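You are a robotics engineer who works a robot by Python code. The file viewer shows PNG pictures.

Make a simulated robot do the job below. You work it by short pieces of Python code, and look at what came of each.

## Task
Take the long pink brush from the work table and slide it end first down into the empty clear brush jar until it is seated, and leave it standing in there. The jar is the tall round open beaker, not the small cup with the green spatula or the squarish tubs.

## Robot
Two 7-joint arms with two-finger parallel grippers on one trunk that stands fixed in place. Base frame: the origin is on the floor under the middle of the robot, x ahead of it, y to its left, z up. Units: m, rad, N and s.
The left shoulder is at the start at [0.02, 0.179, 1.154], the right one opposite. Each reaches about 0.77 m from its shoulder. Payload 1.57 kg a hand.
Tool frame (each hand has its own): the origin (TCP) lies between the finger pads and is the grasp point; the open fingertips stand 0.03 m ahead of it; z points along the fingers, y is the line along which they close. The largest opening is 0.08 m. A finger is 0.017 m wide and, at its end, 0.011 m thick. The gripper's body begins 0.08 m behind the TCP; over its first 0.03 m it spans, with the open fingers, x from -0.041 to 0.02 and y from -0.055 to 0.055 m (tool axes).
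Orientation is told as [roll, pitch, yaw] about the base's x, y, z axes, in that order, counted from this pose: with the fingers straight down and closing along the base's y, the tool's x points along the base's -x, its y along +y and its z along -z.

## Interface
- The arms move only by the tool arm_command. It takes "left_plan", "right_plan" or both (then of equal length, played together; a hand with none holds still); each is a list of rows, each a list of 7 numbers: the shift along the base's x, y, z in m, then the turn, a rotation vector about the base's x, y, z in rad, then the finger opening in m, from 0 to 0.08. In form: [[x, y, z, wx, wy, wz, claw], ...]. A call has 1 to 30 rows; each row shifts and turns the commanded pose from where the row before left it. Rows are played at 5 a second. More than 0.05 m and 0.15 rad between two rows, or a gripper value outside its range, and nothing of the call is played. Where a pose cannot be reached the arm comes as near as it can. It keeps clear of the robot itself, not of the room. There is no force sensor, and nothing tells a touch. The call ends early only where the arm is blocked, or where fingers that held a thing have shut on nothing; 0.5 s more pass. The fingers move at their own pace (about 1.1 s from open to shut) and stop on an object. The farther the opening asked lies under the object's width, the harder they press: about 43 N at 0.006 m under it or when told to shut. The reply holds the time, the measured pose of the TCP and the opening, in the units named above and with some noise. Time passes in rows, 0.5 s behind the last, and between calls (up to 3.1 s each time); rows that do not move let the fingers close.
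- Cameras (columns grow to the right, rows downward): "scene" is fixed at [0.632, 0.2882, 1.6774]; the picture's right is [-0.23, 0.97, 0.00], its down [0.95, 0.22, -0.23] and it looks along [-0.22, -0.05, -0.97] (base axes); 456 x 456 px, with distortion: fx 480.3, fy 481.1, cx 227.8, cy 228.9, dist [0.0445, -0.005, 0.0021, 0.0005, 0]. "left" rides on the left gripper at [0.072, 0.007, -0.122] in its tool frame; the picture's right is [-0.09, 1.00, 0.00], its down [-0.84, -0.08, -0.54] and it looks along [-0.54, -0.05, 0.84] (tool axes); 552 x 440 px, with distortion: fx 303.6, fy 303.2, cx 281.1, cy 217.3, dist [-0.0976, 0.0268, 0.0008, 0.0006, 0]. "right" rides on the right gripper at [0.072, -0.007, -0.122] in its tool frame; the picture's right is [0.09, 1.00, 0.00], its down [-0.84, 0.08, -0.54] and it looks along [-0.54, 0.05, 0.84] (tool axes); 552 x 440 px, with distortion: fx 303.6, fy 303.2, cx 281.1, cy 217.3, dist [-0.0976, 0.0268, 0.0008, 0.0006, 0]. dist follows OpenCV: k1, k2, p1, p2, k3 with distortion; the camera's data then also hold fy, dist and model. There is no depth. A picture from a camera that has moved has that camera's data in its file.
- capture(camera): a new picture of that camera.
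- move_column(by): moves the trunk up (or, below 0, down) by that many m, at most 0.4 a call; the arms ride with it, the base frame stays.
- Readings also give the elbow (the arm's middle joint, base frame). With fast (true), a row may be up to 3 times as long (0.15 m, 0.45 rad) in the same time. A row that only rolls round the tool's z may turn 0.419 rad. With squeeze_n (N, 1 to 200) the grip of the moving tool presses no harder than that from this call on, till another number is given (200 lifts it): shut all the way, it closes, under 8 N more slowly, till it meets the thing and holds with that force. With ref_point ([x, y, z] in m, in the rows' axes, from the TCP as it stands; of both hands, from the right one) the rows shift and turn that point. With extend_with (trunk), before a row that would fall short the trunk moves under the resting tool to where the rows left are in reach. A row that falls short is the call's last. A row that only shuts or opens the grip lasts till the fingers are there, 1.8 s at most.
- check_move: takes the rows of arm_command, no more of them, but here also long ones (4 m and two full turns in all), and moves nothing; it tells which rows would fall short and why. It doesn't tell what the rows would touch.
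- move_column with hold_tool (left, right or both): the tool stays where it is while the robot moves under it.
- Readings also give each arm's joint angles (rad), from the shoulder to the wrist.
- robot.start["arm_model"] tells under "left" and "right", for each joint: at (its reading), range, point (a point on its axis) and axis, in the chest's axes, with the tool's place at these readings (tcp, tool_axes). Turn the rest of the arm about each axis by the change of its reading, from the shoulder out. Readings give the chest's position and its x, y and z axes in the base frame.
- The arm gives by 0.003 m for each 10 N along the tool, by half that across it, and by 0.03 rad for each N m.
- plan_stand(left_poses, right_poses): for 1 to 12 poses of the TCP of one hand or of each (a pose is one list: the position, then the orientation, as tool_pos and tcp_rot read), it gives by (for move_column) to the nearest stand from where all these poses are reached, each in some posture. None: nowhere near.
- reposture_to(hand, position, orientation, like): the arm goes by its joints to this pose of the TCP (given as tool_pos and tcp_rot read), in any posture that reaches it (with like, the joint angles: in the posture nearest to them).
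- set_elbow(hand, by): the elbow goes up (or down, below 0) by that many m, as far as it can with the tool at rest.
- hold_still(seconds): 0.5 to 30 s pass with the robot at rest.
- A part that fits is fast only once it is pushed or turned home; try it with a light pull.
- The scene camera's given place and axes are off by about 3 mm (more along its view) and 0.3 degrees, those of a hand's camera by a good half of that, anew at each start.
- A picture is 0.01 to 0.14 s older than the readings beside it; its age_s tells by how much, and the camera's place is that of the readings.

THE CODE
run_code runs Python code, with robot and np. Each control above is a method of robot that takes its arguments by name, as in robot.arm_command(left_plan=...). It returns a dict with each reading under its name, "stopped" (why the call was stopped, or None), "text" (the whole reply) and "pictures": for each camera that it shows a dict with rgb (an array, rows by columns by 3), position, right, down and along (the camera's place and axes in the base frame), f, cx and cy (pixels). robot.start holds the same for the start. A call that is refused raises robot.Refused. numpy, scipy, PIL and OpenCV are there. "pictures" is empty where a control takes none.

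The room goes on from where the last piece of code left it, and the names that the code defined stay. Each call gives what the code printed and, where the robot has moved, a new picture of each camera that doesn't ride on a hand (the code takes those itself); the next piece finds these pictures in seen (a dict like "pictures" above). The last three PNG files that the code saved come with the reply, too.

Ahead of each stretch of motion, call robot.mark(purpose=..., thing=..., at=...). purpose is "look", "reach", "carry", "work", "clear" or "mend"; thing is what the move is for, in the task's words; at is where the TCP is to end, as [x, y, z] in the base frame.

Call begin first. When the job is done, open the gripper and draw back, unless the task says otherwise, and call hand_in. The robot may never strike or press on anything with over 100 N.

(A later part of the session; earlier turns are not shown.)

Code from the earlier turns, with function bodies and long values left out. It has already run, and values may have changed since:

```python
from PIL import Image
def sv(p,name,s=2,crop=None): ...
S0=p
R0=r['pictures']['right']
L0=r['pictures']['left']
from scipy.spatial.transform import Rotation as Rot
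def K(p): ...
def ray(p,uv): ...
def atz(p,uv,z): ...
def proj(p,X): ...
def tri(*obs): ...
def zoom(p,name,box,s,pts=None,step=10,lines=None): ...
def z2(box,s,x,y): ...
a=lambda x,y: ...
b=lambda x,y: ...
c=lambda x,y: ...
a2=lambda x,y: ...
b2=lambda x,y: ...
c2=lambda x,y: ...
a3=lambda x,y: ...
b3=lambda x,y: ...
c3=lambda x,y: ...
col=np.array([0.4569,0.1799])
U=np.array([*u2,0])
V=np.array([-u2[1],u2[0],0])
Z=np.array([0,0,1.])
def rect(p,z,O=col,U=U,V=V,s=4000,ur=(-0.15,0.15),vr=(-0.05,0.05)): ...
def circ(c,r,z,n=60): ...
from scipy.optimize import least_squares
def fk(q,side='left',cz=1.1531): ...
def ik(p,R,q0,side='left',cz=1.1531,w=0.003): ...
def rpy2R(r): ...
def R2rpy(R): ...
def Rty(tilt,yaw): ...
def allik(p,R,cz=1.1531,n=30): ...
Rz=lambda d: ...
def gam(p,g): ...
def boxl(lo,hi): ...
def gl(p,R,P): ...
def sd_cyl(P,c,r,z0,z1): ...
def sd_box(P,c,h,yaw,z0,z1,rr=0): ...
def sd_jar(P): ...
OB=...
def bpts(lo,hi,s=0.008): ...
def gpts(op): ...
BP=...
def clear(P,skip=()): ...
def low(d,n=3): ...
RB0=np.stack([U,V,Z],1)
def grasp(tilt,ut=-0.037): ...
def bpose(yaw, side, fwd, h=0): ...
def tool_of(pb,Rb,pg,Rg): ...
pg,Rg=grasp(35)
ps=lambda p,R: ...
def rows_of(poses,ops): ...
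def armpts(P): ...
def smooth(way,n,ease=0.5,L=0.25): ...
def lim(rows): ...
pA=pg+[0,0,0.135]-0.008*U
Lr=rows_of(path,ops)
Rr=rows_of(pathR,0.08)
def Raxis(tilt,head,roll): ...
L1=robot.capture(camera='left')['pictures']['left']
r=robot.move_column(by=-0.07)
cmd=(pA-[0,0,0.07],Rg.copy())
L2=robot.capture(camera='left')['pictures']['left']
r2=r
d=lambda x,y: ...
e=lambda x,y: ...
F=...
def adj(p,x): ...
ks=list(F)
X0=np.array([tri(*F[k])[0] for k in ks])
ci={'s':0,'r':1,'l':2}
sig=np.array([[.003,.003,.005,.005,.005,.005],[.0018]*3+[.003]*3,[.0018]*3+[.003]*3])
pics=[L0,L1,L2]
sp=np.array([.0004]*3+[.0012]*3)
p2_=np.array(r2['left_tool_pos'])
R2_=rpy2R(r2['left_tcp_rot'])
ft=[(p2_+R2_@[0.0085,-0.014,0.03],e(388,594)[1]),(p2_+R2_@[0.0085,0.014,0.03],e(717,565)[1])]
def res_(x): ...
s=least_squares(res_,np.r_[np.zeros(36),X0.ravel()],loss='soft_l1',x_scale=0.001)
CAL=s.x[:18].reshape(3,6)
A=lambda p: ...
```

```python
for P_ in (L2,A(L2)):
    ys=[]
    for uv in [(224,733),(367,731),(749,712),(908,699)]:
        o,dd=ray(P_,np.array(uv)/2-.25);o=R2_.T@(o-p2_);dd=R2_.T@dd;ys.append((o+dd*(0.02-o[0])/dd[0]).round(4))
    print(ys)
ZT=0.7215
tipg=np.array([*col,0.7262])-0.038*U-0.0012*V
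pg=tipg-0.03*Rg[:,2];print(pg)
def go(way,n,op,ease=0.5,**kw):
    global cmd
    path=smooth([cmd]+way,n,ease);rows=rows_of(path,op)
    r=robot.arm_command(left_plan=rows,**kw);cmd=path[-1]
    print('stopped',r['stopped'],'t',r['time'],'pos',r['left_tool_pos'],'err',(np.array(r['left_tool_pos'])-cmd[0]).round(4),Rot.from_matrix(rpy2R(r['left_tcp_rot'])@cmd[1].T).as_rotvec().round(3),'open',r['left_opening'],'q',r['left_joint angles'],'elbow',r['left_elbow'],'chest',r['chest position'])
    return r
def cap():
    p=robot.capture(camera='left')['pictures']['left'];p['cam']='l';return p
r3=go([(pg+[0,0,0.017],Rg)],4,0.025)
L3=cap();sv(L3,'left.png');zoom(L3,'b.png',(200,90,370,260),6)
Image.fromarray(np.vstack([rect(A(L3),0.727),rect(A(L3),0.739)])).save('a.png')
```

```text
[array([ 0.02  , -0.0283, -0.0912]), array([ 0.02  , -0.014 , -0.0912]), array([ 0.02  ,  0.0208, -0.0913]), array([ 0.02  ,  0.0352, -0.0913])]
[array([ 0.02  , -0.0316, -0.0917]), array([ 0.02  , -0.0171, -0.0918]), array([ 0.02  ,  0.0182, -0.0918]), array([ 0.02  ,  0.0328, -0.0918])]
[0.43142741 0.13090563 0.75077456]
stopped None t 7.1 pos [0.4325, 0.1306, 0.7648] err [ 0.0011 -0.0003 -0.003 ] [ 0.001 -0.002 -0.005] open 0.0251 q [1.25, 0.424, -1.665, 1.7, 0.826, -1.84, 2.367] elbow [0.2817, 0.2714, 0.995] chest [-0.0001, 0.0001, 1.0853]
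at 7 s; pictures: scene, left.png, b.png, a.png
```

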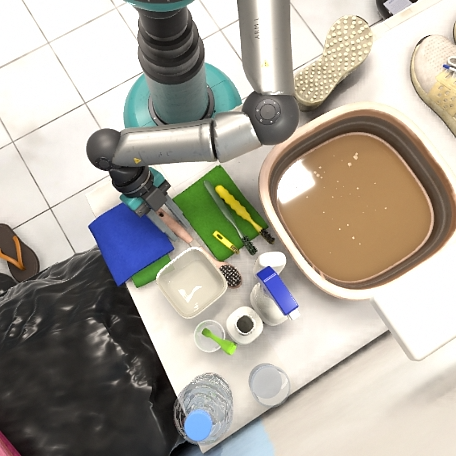

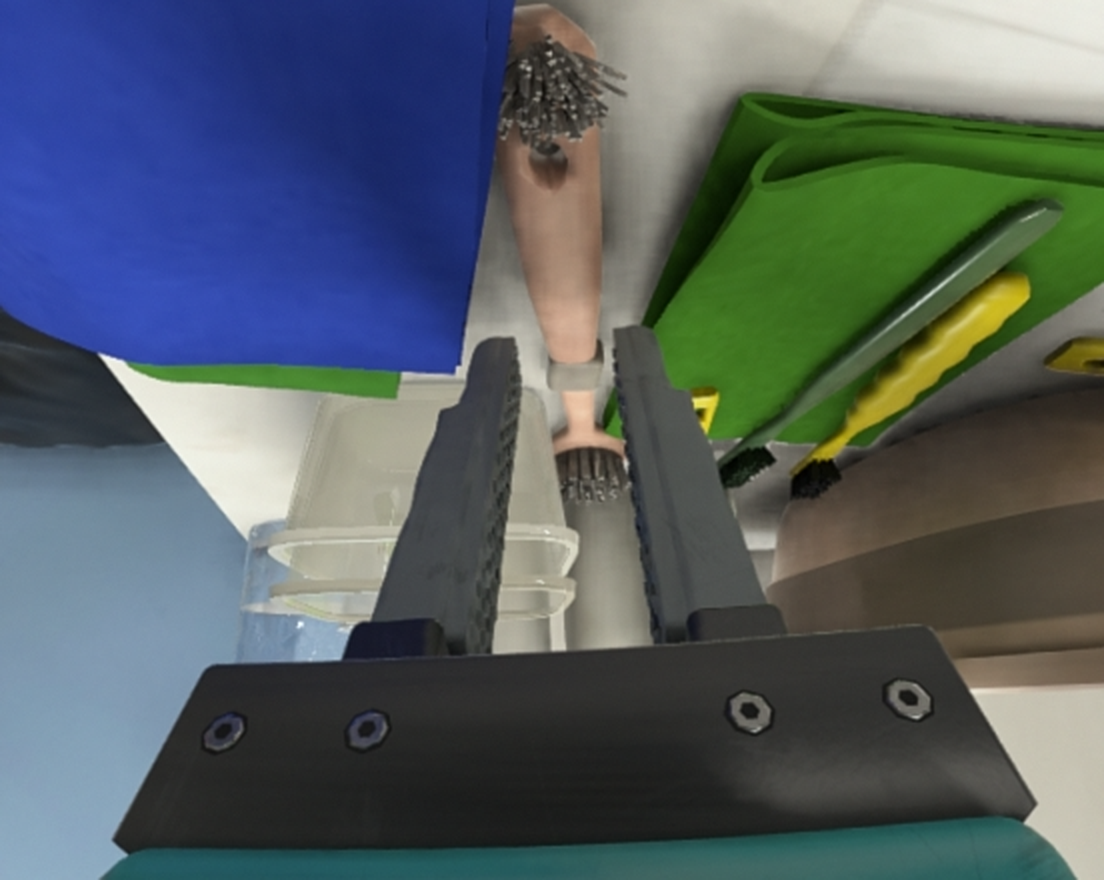

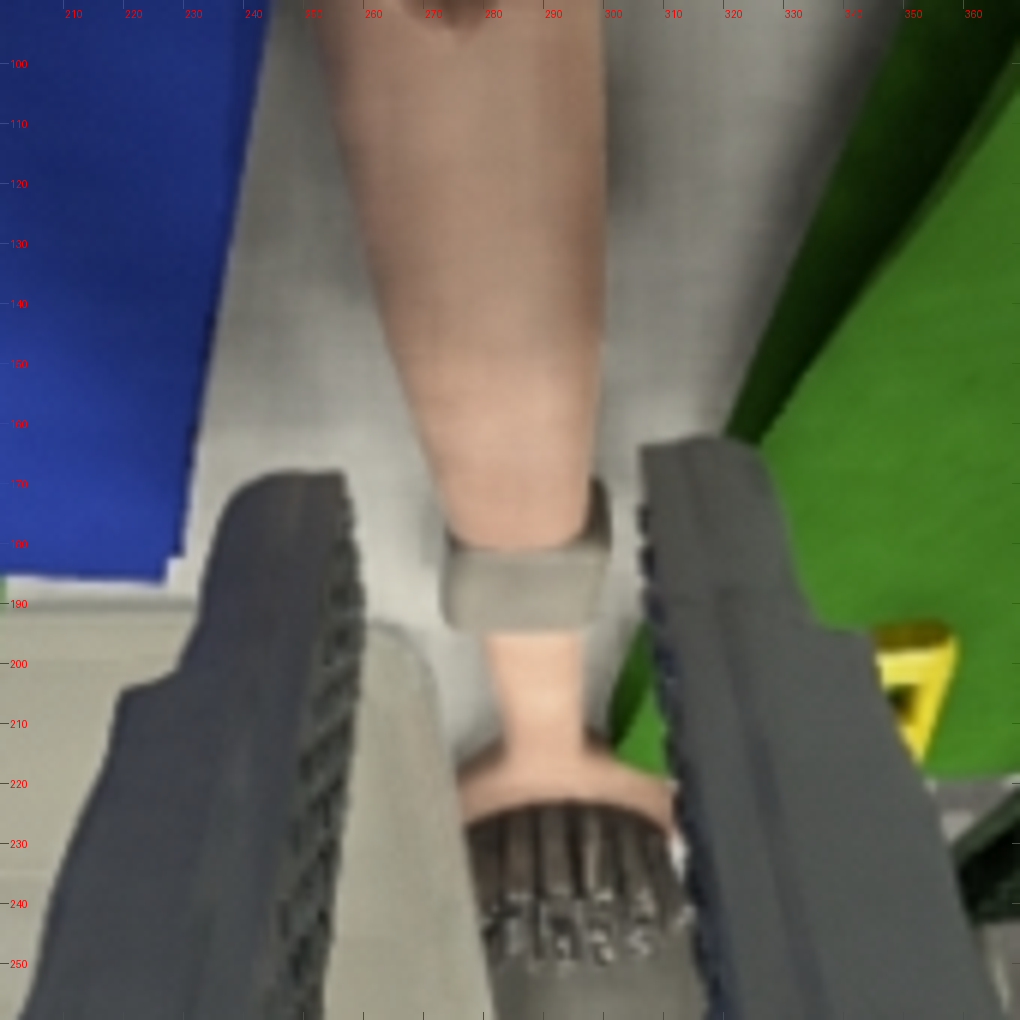

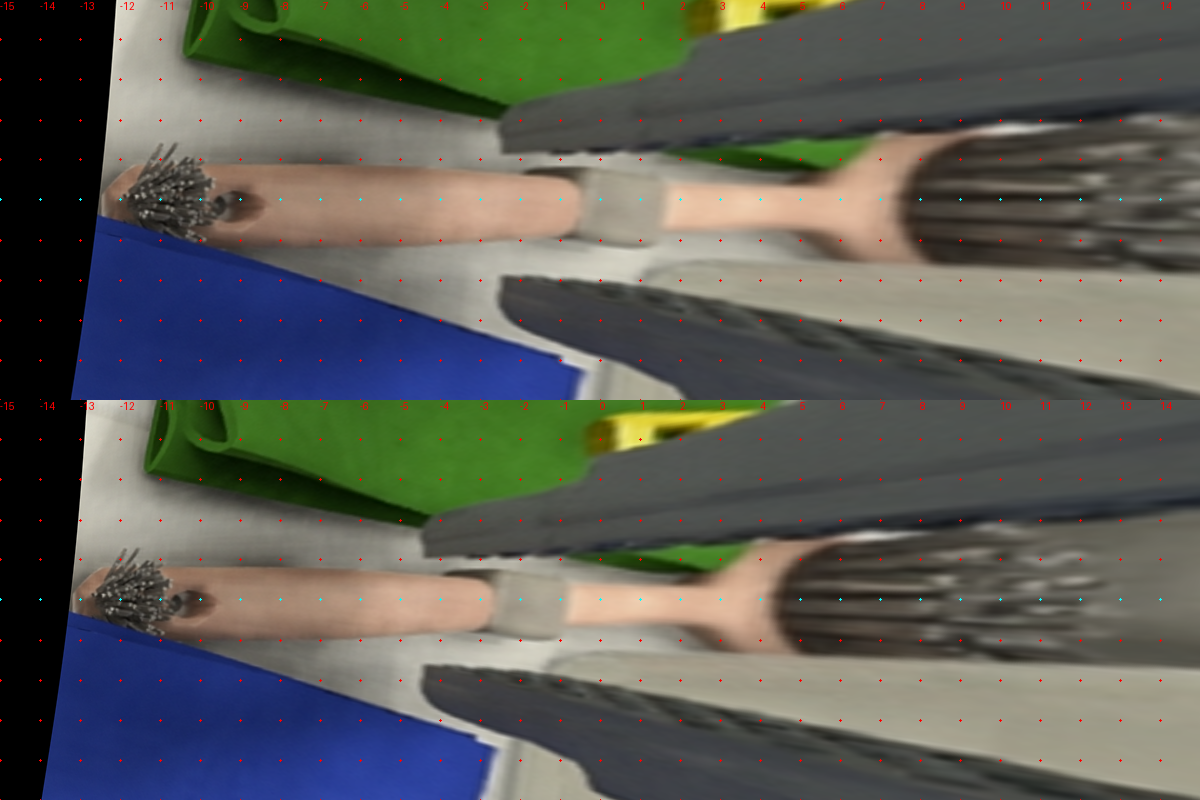

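```python
L3b=cap();print(L3['position'],L3b['position'])
def tool_from_cam(p):
    Bt=R2_.T@np.stack([L2['right'],L2['down'],L2['along']],1);ot=R2_.T@(L2['position']-p2_)
    R=np.stack([p['right'],p['down'],p['along']],1)@Bt.T;R=Rot.from_matrix(R).as_matrix();return p['position']-R@ot,R
print(tool_from_cam(L3)[0],tool_from_cam(L3b)[0])
f_=lambda x,y:(L3,z2((200,90),6,x,y))
T=lambda *o:tri(*[(A(p),uv) for p,uv in o])
print('collar bottom',T(d(553,256),e(626,299),f_(600,479)))
print('collar top',T(d(485,369),e(558,404),f_(523,592),b(610,582),c(620,366)))
print('blue',T(d(162,284),e(240,364),f_(165,583),b(425,660),c(509,456)))
print('tub bottom corner',T(d(372,474),e(452,462),f_(395,625)))
print('green corner',T((L3,(745/2,94/2)),b(366,95),c(252,128),a(338,156)))
print('table joint',T((L3,(868/2,2/2)),c(135,0),a(325,3)))
zoom(L3b,'a.png',(330,0,552,110),5);zoom(L0,'b.png',(0,60,130,160),6);zoom(gam(S0,4),'c.png',(130,140,230,210),8)
```

```text
[0.3633 0.0225 0.8253] [0.3633 0.0225 0.8253]
[0.43305923 0.13003927 0.765878  ] [0.43305923 0.13003927 0.765878  ]
collar bottom (array([0.4479, 0.1805, 0.7179]), [array([-0.3, -0. ]), array([-0.2,  0.2]), array([ 0.5, -0.2])])
collar top (array([0.4572, 0.178 , 0.7316]), [array([-0.3, -2. ]), array([ 0.2, -0.1]), array([1.1, 1.3]), array([0.1, 0. ]), array([0.3, 0.6])])
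blue (array([0.4765, 0.1407, 0.7394]), [array([-0.5, -1.8]), array([ 0.7, -0.2]), array([1.5, 1.4]), array([-0.3,  0.8]), array([0. , 0.1])])
tub bottom corner (array([0.4874, 0.1963, 0.7178]), [array([-0.4, -0.2]), array([-0.7,  0.5]), array([ 1.3, -0.3])])
green corner (array([0.3763, 0.1068, 0.7319]), [array([-1.5, 11.6]), array([-1.9, -0.2]), array([ 1.6, -2.2]), array([-1.5, -0.2])])
table joint (array([0.3448, 0.0944, 0.7382]), [array([31.6, -6.3]), array([2.3, 1.2]), array([-2.1,  2.4])])
at 7 s; pictures: a.png, b.png, c.png
```

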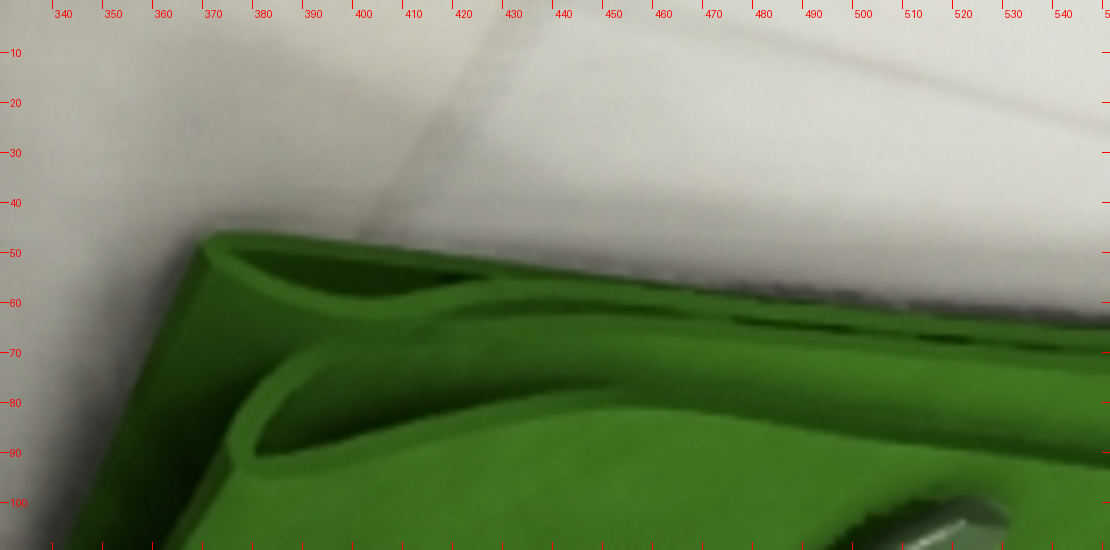

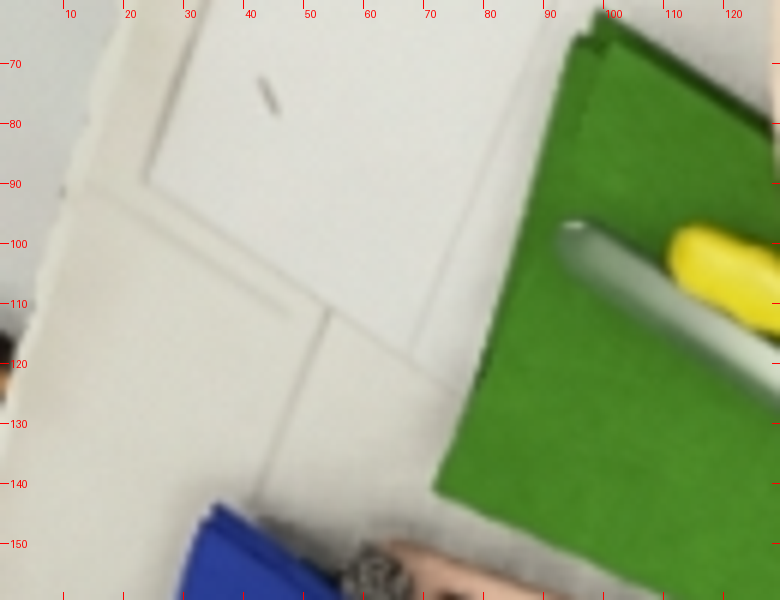

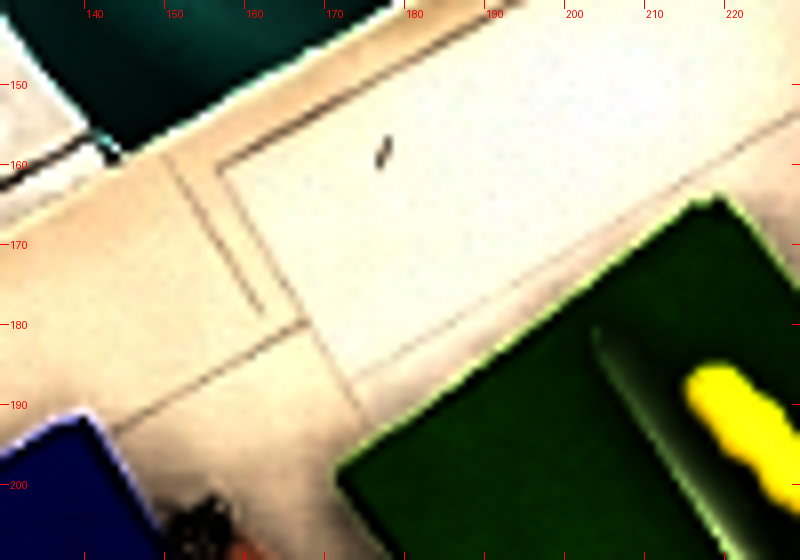

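```python
g_=lambda x,y:(L0,z2((0,60),6,x,y));h_=lambda x,y:(S0,z2((130,140),8,x,y))
print(T(g_(269,96),h_(384,152)),T(g_(331,305),h_(309,321)),T(g_(145,180),h_(217,169)))
print(T(g_(331,305),h_(309,321),(L3,(446,-5))))
```

```text
(array([0.284 , 0.0969, 0.7216]), [array([0.1, 0. ]), array([ 0., -0.])]) (array([0.3334, 0.0892, 0.721 ]), [array([0.4, 0.2]), array([-0.1, -0.3])]) (array([0.2983, 0.0549, 0.7208]), [array([0.3, 0.1]), array([-0. , -0.1])])
(array([0.3392, 0.0948, 0.7308]), [array([1.3, 5.2]), array([1.2, 1.3]), array([ 32.7, -25.2])])
at 7 s; pictures: none, as the robot has not moved
```

```python
r4=go([(cmd[0]+0.0015*V-[0,0,0.005],Rg),(cmd[0]+0.0015*V-[0,0,0.016],Rg)],3,0.025)
L4=cap();zoom(L4,'b.png',(200,90,370,260),6);print(tool_from_cam(L4)[0],pg)
```

```text
stopped None t 8.0 pos [0.4307, 0.132, 0.7517] err [ 0.0006  0.0004 -0.0001] [ 0.003 -0.003 -0.003] open 0.0251 q [1.22, 0.419, -1.677, 1.676, 0.798, -1.813, 2.37] elbow [0.2789, 0.2737, 0.9866] chest [-0.0001, 0.0001, 1.0853]
[0.43221349 0.13220114 0.75053635] [0.43142741 0.13090563 0.75077456]
at 8 s; pictures: scene, b.png
```

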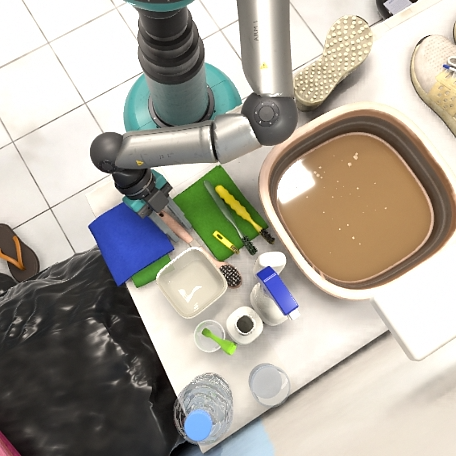

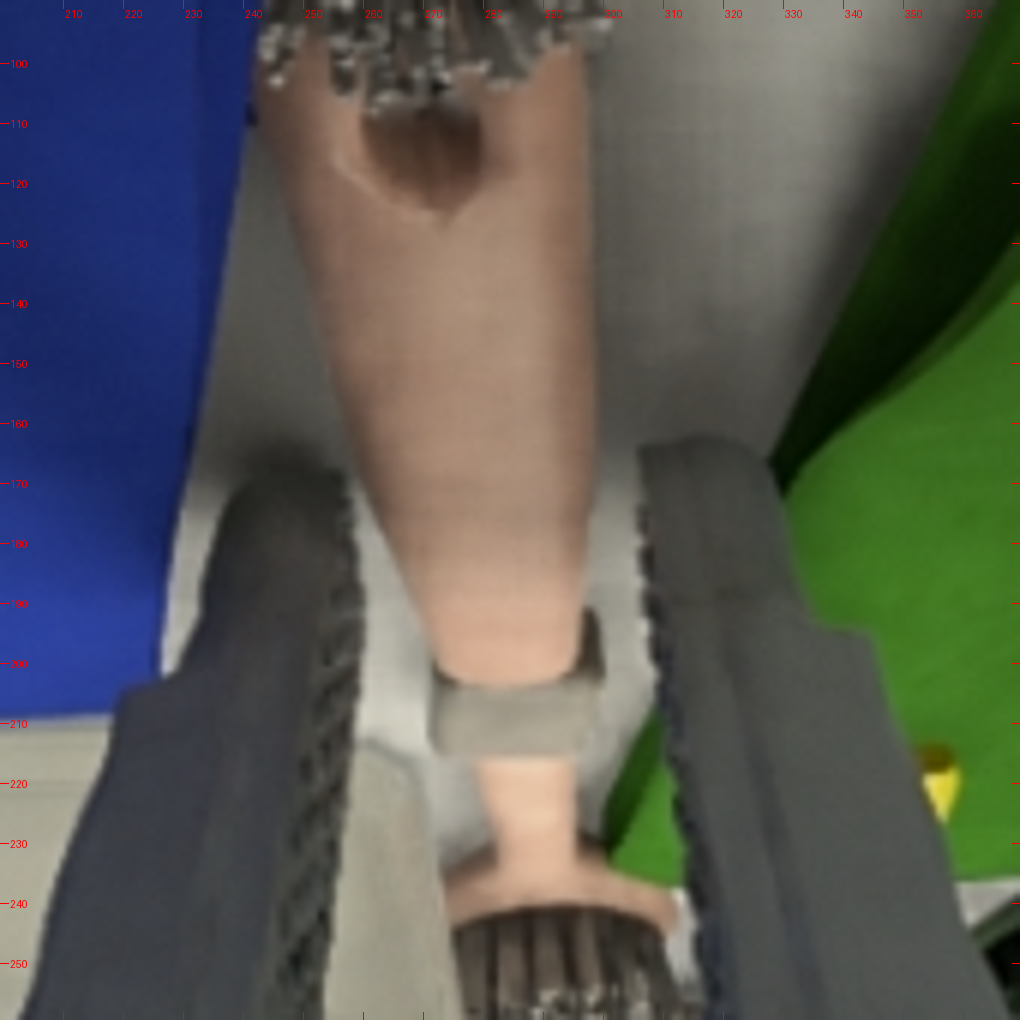

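```python
r5=robot.arm_command(left_plan=[[0,0,-0.002,0,0,0,0.025],[0,0,0,0,0,0,0.0]],squeeze_n=32);cmd=(cmd[0]-[0,0,0.002],cmd[1])
print(r5['text'])
L5=cap();zoom(L5,'b.png',(200,90,370,260),6);sv(L5,'left.png')
```

```text
time: 9.3
left_tool_pos: [0.432, 0.1322, 0.7498]
left_tcp_rot: [0.0, -0.617, 1.069]
left_opening: 0.0163
left_joint angles: [1.218, 0.414, -1.679, 1.669, 0.794, -1.813, 2.37]
left_elbow: [0.2799, 0.2707, 0.9839]
right_tool_pos: [0.3857, -0.2508, 0.9196]
right_tcp_rot: [0.001, 0.0, -0.001]
right_opening: 0.08
right_joint angles: [1.477, 1.07, -1.297, 1.887, -1.555, 1.766, -2.332]
right_elbow: [0.1845, -0.4203, 1.0777]
left joints allow a turn about the tool's z of: [5.585, -0.873]
trunk travel left (down, up): [-0.137, 0.433]
chest position: [-0.0003, 0.0001, 1.0854]
chest axes: [[1.0, 0.0, 0.0002], [0.0, 1.0, 0.0], [-0.0002, 0.0, 1.0]]
at 9 s; pictures: scene, b.png, left.png
```

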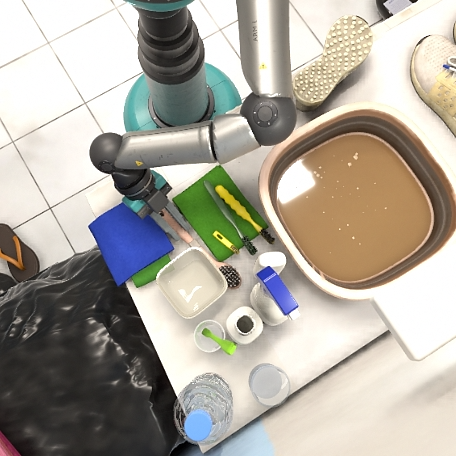

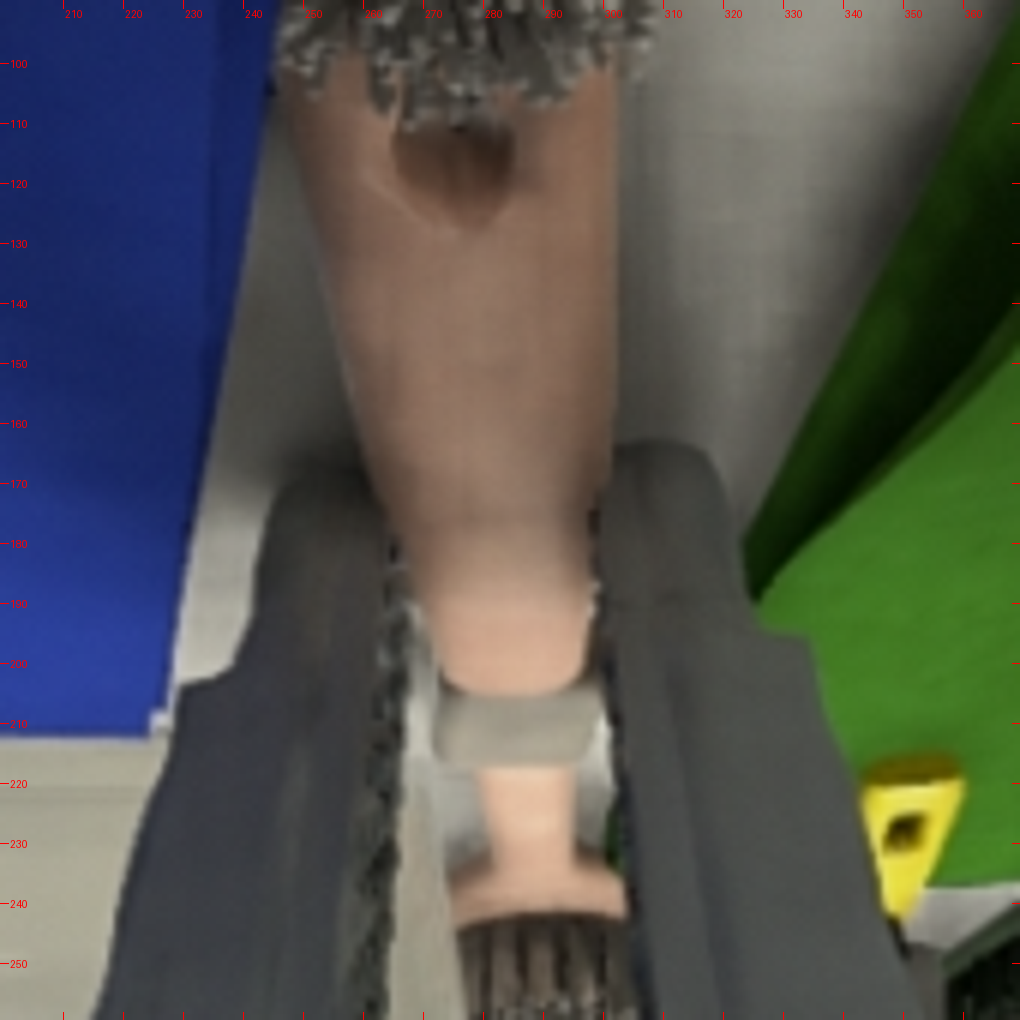

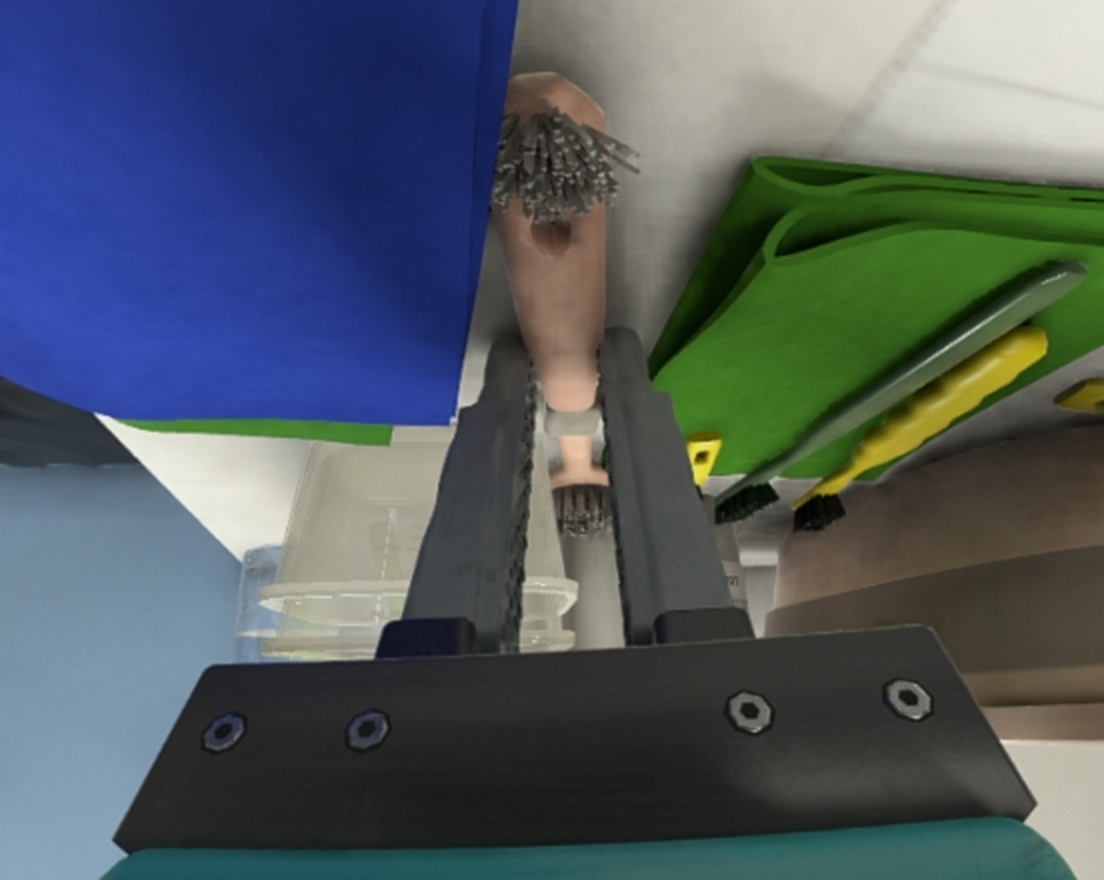

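```python
pG=cmd[0].copy()
PB0=np.array([*col,0.726])-0.001*U-0.0003*V
pGm=np.array([0.4317,0.1321,0.7497])
robot.mark(purpose='carry',thing='long pink brush',at=[0.664,0.356,0.90])
r6=go([(pG+0.0035*V+[0,0,0.005],Rz(-1)@Rg),(pG+0.009*V+[0,0,0.022]-0.002*U,Rz(-1)@Rg),(pG+0.017*V+[0,0,0.055]-0.008*U,Rz(-1.5)@Rg),(pG+0.018*V+[0,0,0.115]-0.012*U,Rz(-2.5)@Rg)],8,0.0,ease=0.7)
L6=cap();zoom(L6,'b.png',(200,90,370,280),6);sv(L6,'left.png')
```

```text
stopped None t 11.4 pos [0.4097, 0.13, 0.8647] err [ 0.0011  0.0002 -0.0001] [-0.002  0.004 -0.001] open 0.0163 q [1.634, 0.463, -1.812, 1.934, 1.183, -1.841, 2.482] elbow [0.2906, 0.2823, 1.096] chest [0.0002, -0.0004, 1.0861]
at 11 s; pictures: scene, b.png, left.png
```

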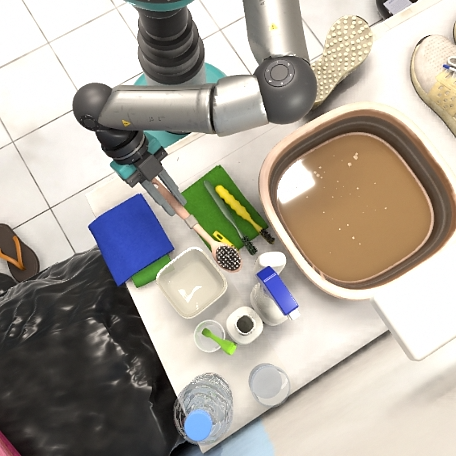

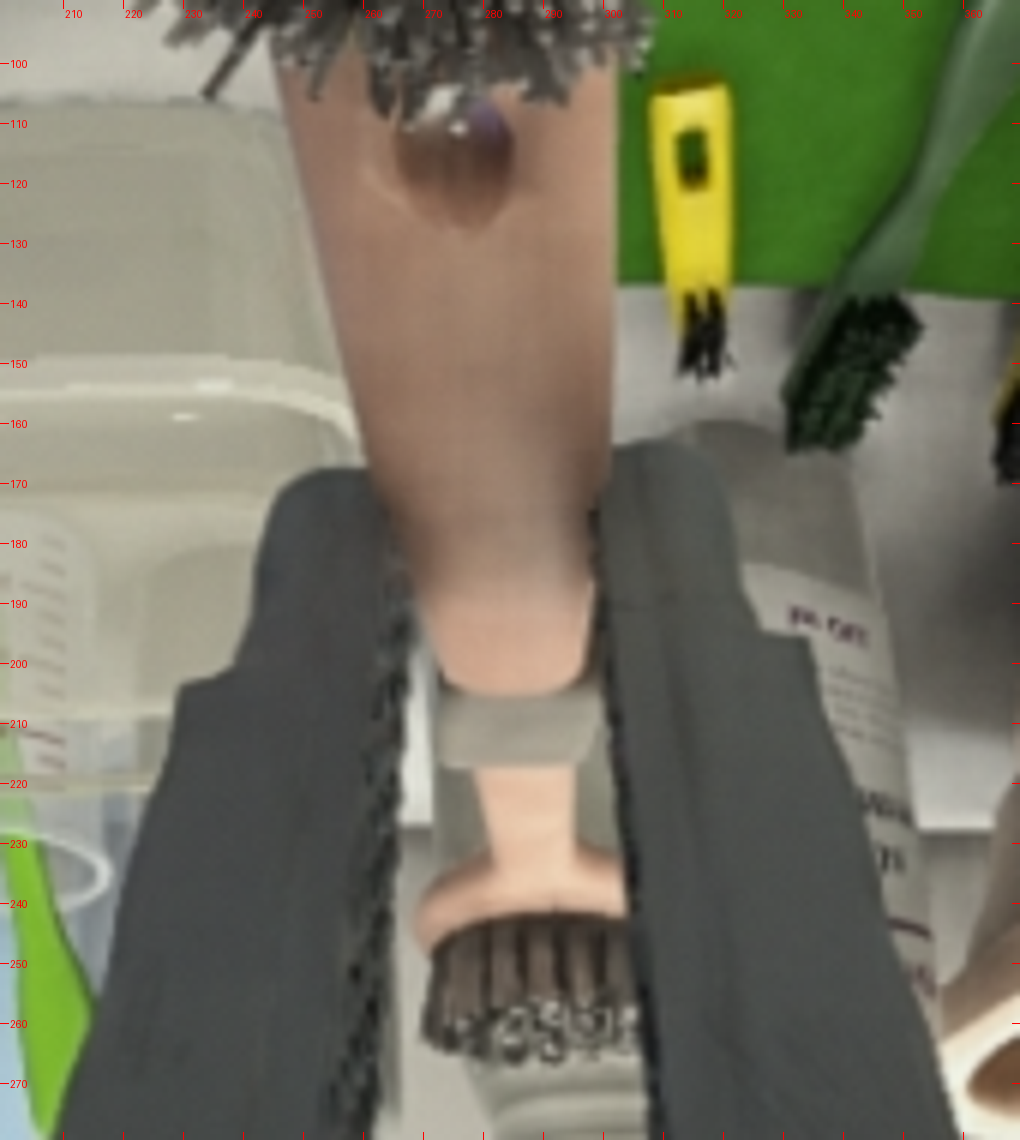

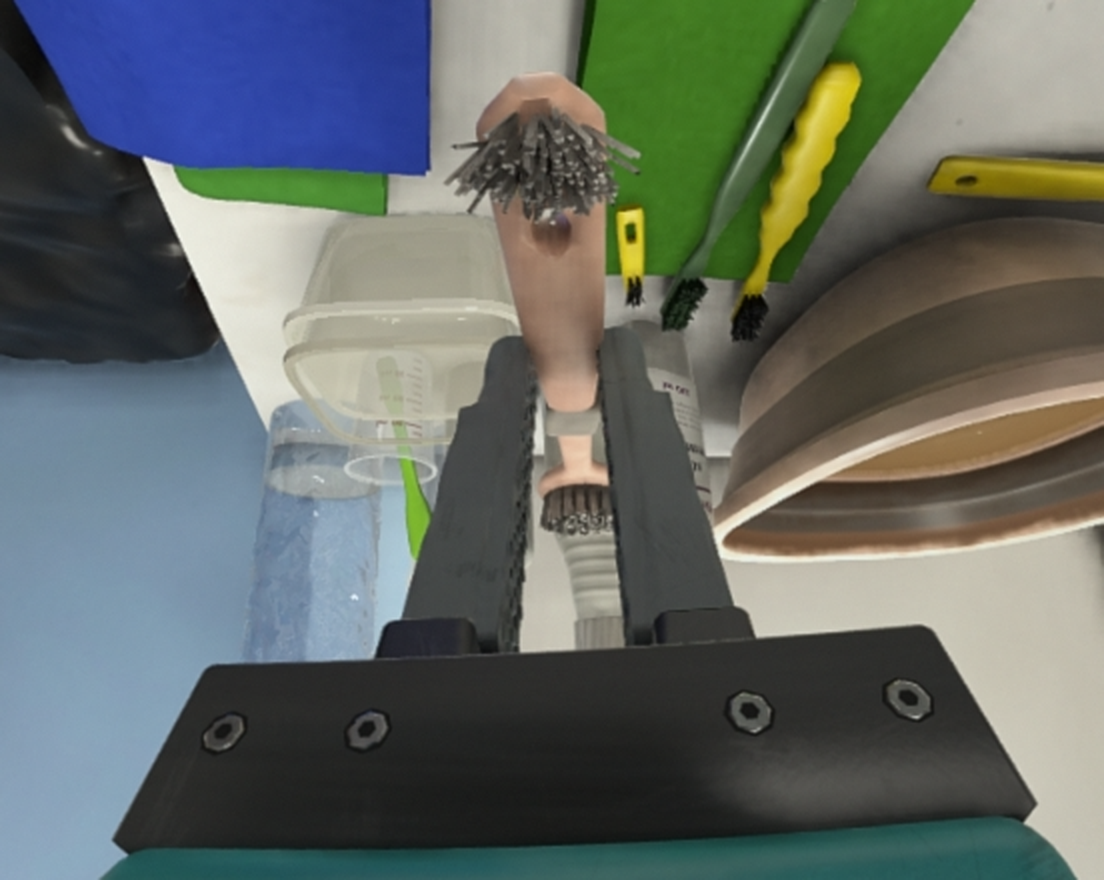

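```python
J=np.array([0.680,0.3722])
OB['spray']=lambda P:np.minimum(sd_box(P,(0.545,0.348),(0.048,0.013),47,0.9,0.966),sd_box(P,(0.546,0.345),(0.045,0.028),47,ZT,0.9,0.02))
OB['white']=lambda P:np.minimum(sd_cyl(P,(0.5945,0.3075),0.017,ZT,0.892),sd_cyl(P,(0.5945,0.3075),0.032,ZT,0.866))
W=(0.734,0.273)
BT=(PB0+BP@RB0.T-pGm)@Rg   # brush points in the tool frame
htT=Rg.T@(PB0+0.122*U-pGm);print(htT)
p6,R6=np.array(r6['left_tool_pos']),rpy2R(r6['left_tcp_rot'])
S6=seen['scene'];S6['cam']='s'
zoom(S6,'a.png',(130,160,260,290),8,pts=proj(A(S6),p6+BT[-60:]@R6.T))
G2=gpts(0.018)
YAW=43
pH,RH=tool_of(*bpose(YAW,0,0,0.135),pGm,Rg);print(pH)
way=[cmd,(np.array([0.425,0.145,0.93]),Raxis(38,57,28)),(np.array([0.465,0.178,1.015]),Raxis(45,53,85)),(np.array([0.535,0.24,1.075]),Raxis(52,48,140)),(np.array([0.615,0.312,1.075]),Raxis(55,YAW+1,172)),(pH,RH)]
path=smooth(way,30,0.2);rows=rows_of(path,0.0);print(lim(rows))
for p,R in path[::2]: print(p.round(3),'head',(p+R@htT).round(3),low(clear(p+G2@R.T),1),low(clear(p+BT@R.T),2))
print(robot.check_move(left_plan=rows)['text'])
```

```text
[-0.12978168  0.00050303  0.11980647]
[0.66373963 0.35781885 1.03402888]
(np.float64(0.027), np.float64(0.145))
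[0.409 0.13  0.865] head [0.499 0.28  0.841] [('tub', 0.073)] [('remover', 0.022), ('spray', 0.035)]
[0.414 0.135 0.89 ] head [0.524 0.271 0.869] [('tub', 0.089)] [('spray', 0.03), ('remover', 0.035)]
[0.42  0.141 0.915] head [0.549 0.26  0.893] [('tub', 0.104)] [('spray', 0.036), ('white', 0.041)]
[0.427 0.147 0.937] head [0.573 0.244 0.912] [('basin', 0.119)] [('white', 0.05), ('spray', 0.054)]
[0.435 0.154 0.959] head [0.594 0.225 0.926] [('basin', 0.133)] [('white', 0.067), ('spray', 0.079)]
[0.445 0.161 0.98 ] head [0.61  0.204 0.936] [('spray', 0.126)] [('white', 0.089), ('water', 0.096)]
[0.456 0.17  1.001] head [0.621 0.185 0.939] [('spray', 0.117)] [('water', 0.095), ('spray', 0.108)]
[0.469 0.182 1.021] head [0.625 0.172 0.938] [('spray', 0.108)] [('water', 0.097), ('spray', 0.105)]
[0.486 0.196 1.043] head [0.625 0.169 0.938] [('spray', 0.106)] [('water', 0.097), ('spray', 0.103)]
[0.505 0.213 1.063] head [0.623 0.179 0.936] [('spray', 0.099)] [('water', 0.092), ('spray', 0.095)]
[0.526 0.232 1.074] head [0.62  0.199 0.928] [('spray', 0.094)] [('water', 0.081), ('spray', 0.087)]
[0.55  0.253 1.075] head [0.62  0.228 0.915] [('spray', 0.088)] [('white', 0.057), ('water', 0.067)]
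[0.577 0.277 1.075] head [0.626 0.265 0.906] [('spray', 0.09)] [('white', 0.028), ('water', 0.05)]
[0.605 0.303 1.075] head [0.639 0.303 0.902] [('water', 0.083)] [('white', 0.019), ('water', 0.039)]
[0.633 0.329 1.066] head [0.658 0.338 0.891] [('water', 0.07)] [('white', 0.035), ('water', 0.038)]
[0.664 0.358 1.034] head [0.681 0.374 0.859] [('wall', 0.041)] [('jar', 0.038), ('wall', 0.042)]
every row is in reach
at 11 s; pictures: scene, a.png
```

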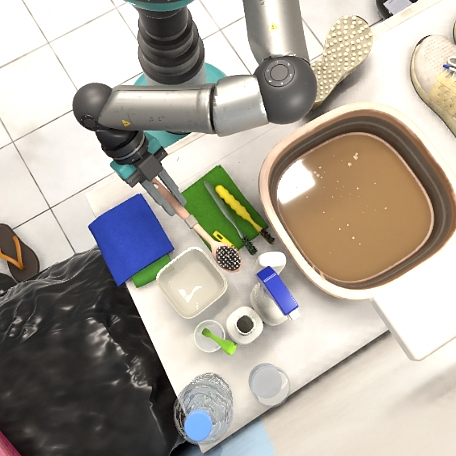

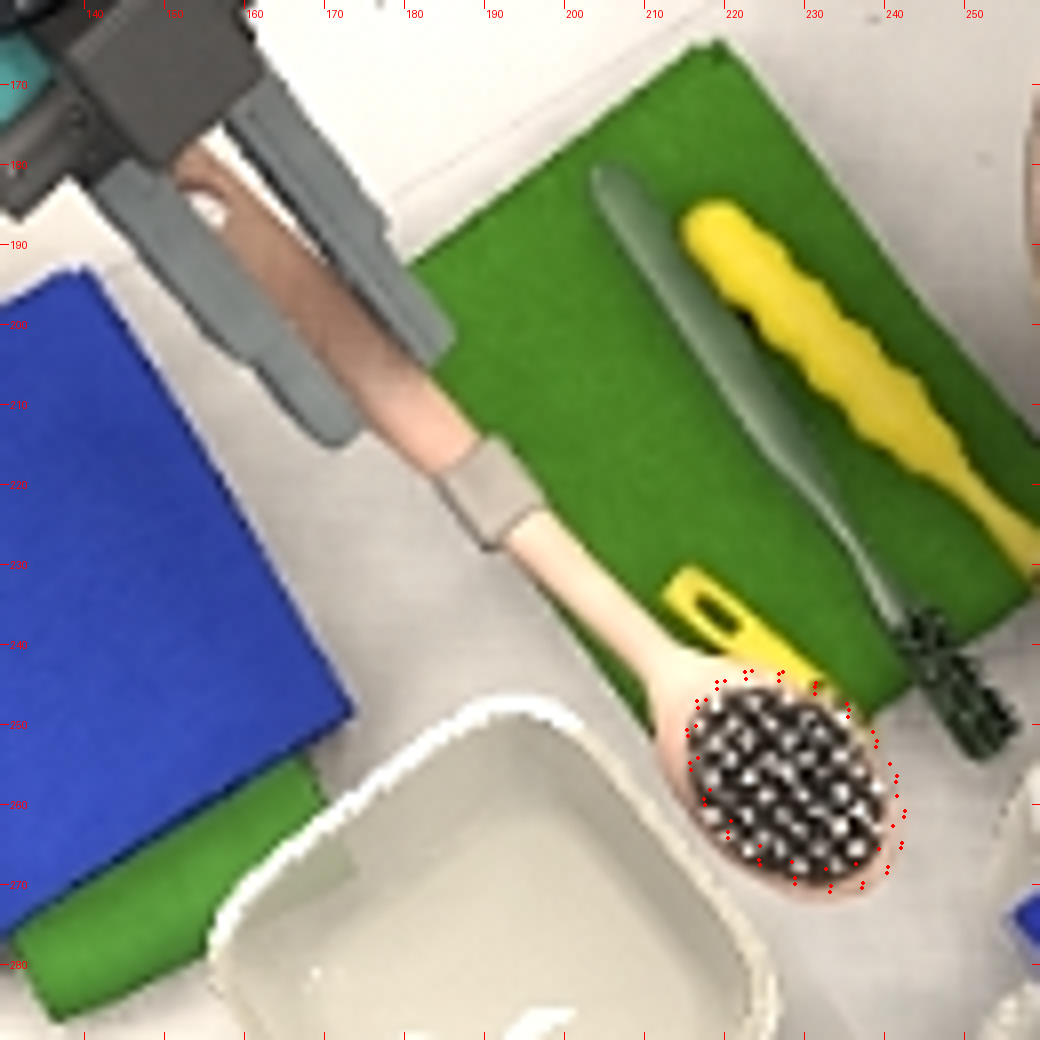

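```python
RB0=Rz(-0.6)@np.stack([U,V,Z],1);PB0=np.array([*col,0.726])-0.001*U-0.0011*V
BT=(PB0+BP@RB0.T-pGm)@Rg;htT=Rg.T@(PB0+0.122*RB0[:,0]-pGm)
pH,RH=tool_of(*bpose(YAW,0,0,0.135),pGm,Rg)
way=[cmd,(np.array([0.425,0.145,0.93]),Raxis(38,57,28)),(np.array([0.465,0.178,1.015]),Raxis(45,53,85)),(np.array([0.537,0.238,1.079]),Raxis(52,48,140)),(np.array([0.618,0.310,1.081]),Raxis(55,YAW+1,172)),(pH,RH)]
rows=rows_of(smooth(way,30,0.2),0.0);t=robot.check_move(left_plan=rows)['text'];print(lim(rows),t)
if t.startswith('every') and lim(rows)[1]<0.15:
    r7=go(way[1:],30,0.0,ease=0.2)
    L7=cap();sv(L7,'left.png')
    p7,R7=tool_from_cam(L7)
    zoom(L7,'b.png',(220,170,360,310),7,lines=[(proj(A(L7),circ(J,0.0325,0.830)),'red'),(proj(A(L7),circ(J,0.0315,0.721)),'lime')])
```

```text
(np.float64(0.028), np.float64(0.144)) every row is in reach
stopped None t 17.8 pos [0.6658, 0.358, 1.0343] err [0.0019 0.0004 0.0003] [ 0.005  0.    -0.002] open 0.0163 q [1.944, 0.497, -2.154, 0.922, 1.141, -1.086, -1.796] elbow [0.2734, 0.299, 1.1668] chest [-0.0012, 0.0001, 1.0838]
at 18 s; pictures: scene, left.png, b.png
```

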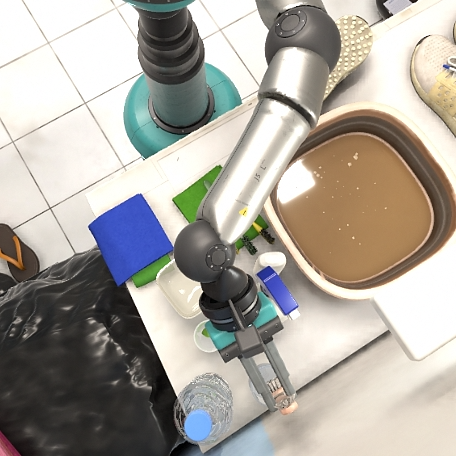

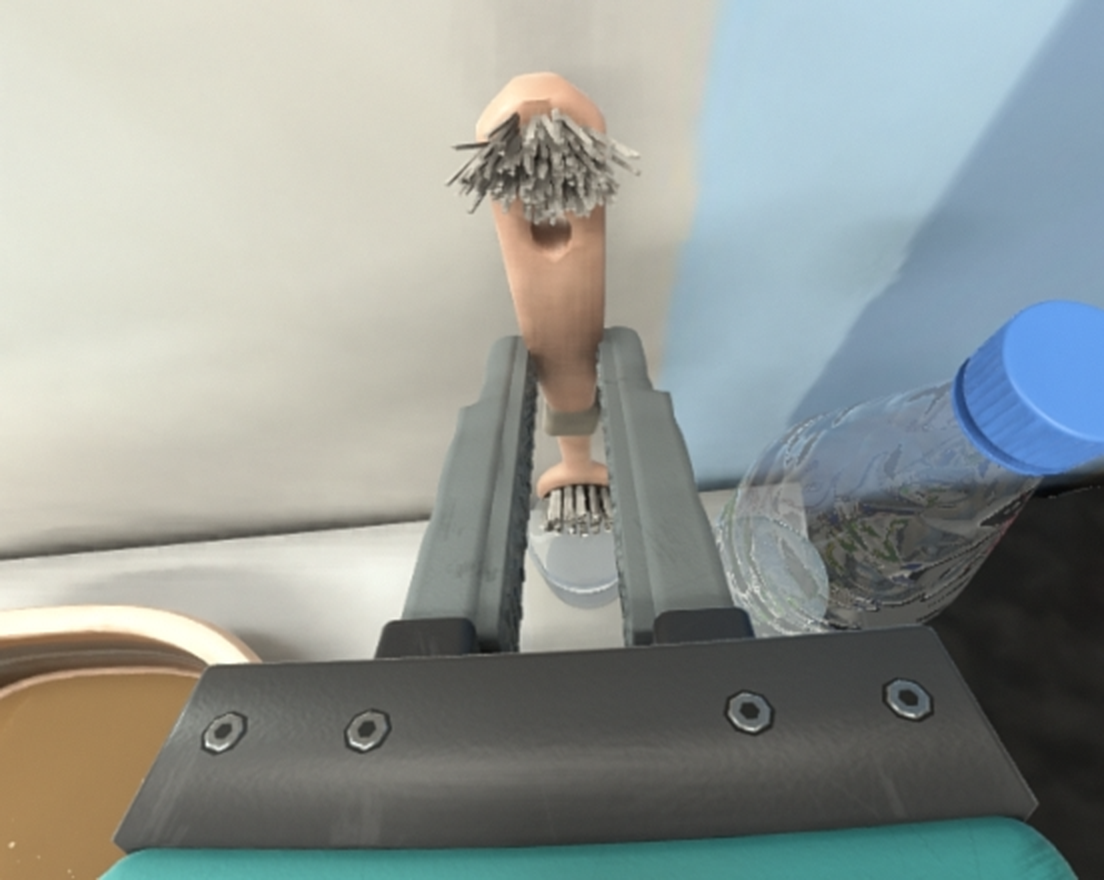

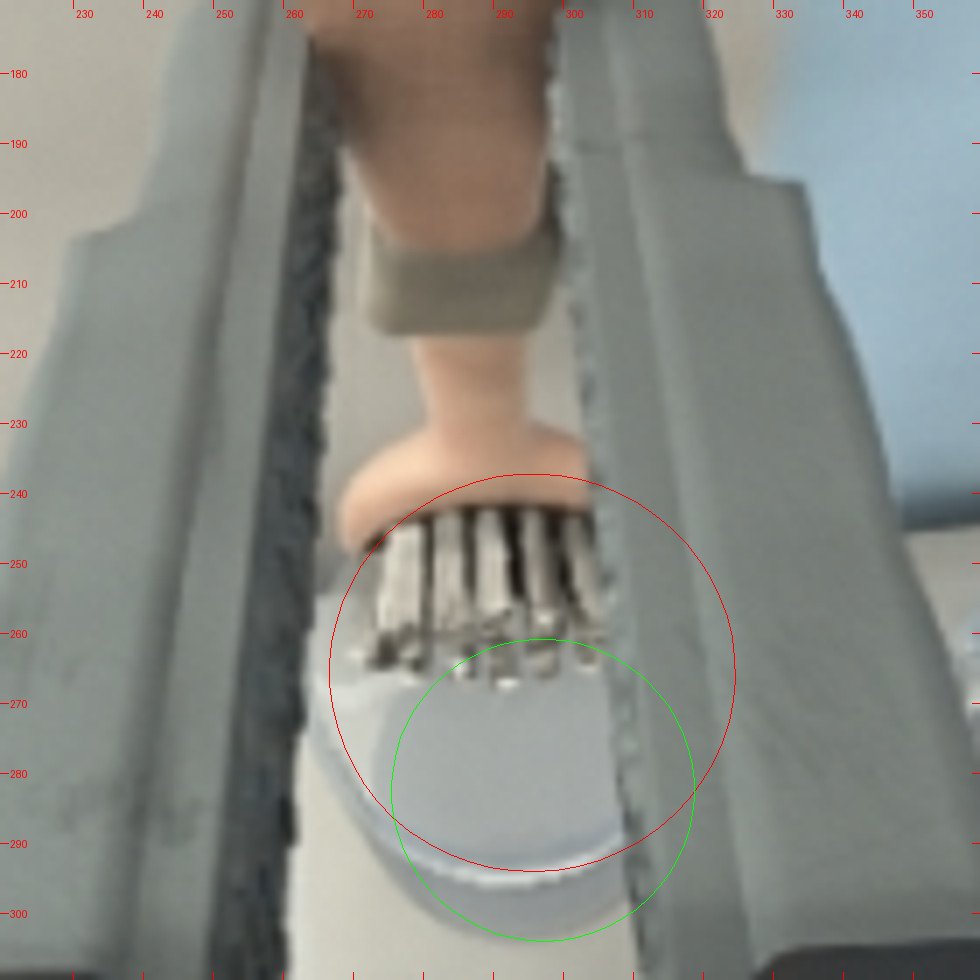

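```python
S7=seen['scene'];S7['cam']='s'
k_=lambda x,y:z2((220,170),7,x,y)
rim=np.array([atz(A(L7),k_(*q),0.830) for q in [(310,735),(335,790),(385,845),(440,877),(495,886),(560,878),(620,852)]])
base=np.array([atz(A(L7),k_(*q),0.721) for q in [(372,785),(388,720),(420,897),(470,932),(525,944),(580,932),(630,900)]])
fitc=lambda P,r:least_squares(lambda c:np.linalg.norm(P[:,:2]-c,axis=1)-r,J)
s1=fitc(rim,0.0322);s2=fitc(base,0.0315);print(s1.x,s1.fun.round(4),s2.x,s2.fun.round(4))
print('head tip',p7+R7@htT,'by reading',np.array(r7['left_tool_pos'])+rpy2R(r7['left_tcp_rot'])@htT,'cmd',cmd[0]+cmd[1]@htT)
print('cap',T(a2(265,848),(L7,(1078/2,368/2))))
zoom(L7,'b.png',(220,170,360,310),7,pts=proj(A(L7),p7+BT[-60:]@R7.T),lines=[(proj(A(L7),circ(s1.x,0.0325,0.830)),'red')])
zoom(S7,'a.png',(225,335,315,425),11,pts=proj(A(S7),p7+(BT[np.isclose(BP[:,0],-.122)])@R7.T),lines=[(proj(A(S7),circ(s1.x,0.0325,0.830)),'red'),(proj(A(S7),circ(J,0.0325,0.830)),'blue'),(proj(A(S7),p7+BT[-60:]@R7.T),'lime')])
```

```text
[0.67543105 0.37377863] [ 0.0002 -0.0002 -0.0002  0.0003  0.     -0.0001  0.0001] [0.67733126 0.37513899] [ 0.0001  0.0004 -0.0005 -0.      0.0004  0.0001  0.0002]
head tip [0.6815927  0.378846   0.86137815] by reading [0.6833691  0.37470842 0.85934606] cmd [0.68146271 0.373564   0.859     ]
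cap (array([0.7309, 0.2758, 1.0538]), [array([1.1, 0.9]), array([2.9, 3.3])])
at 18 s; pictures: b.png, a.png
```

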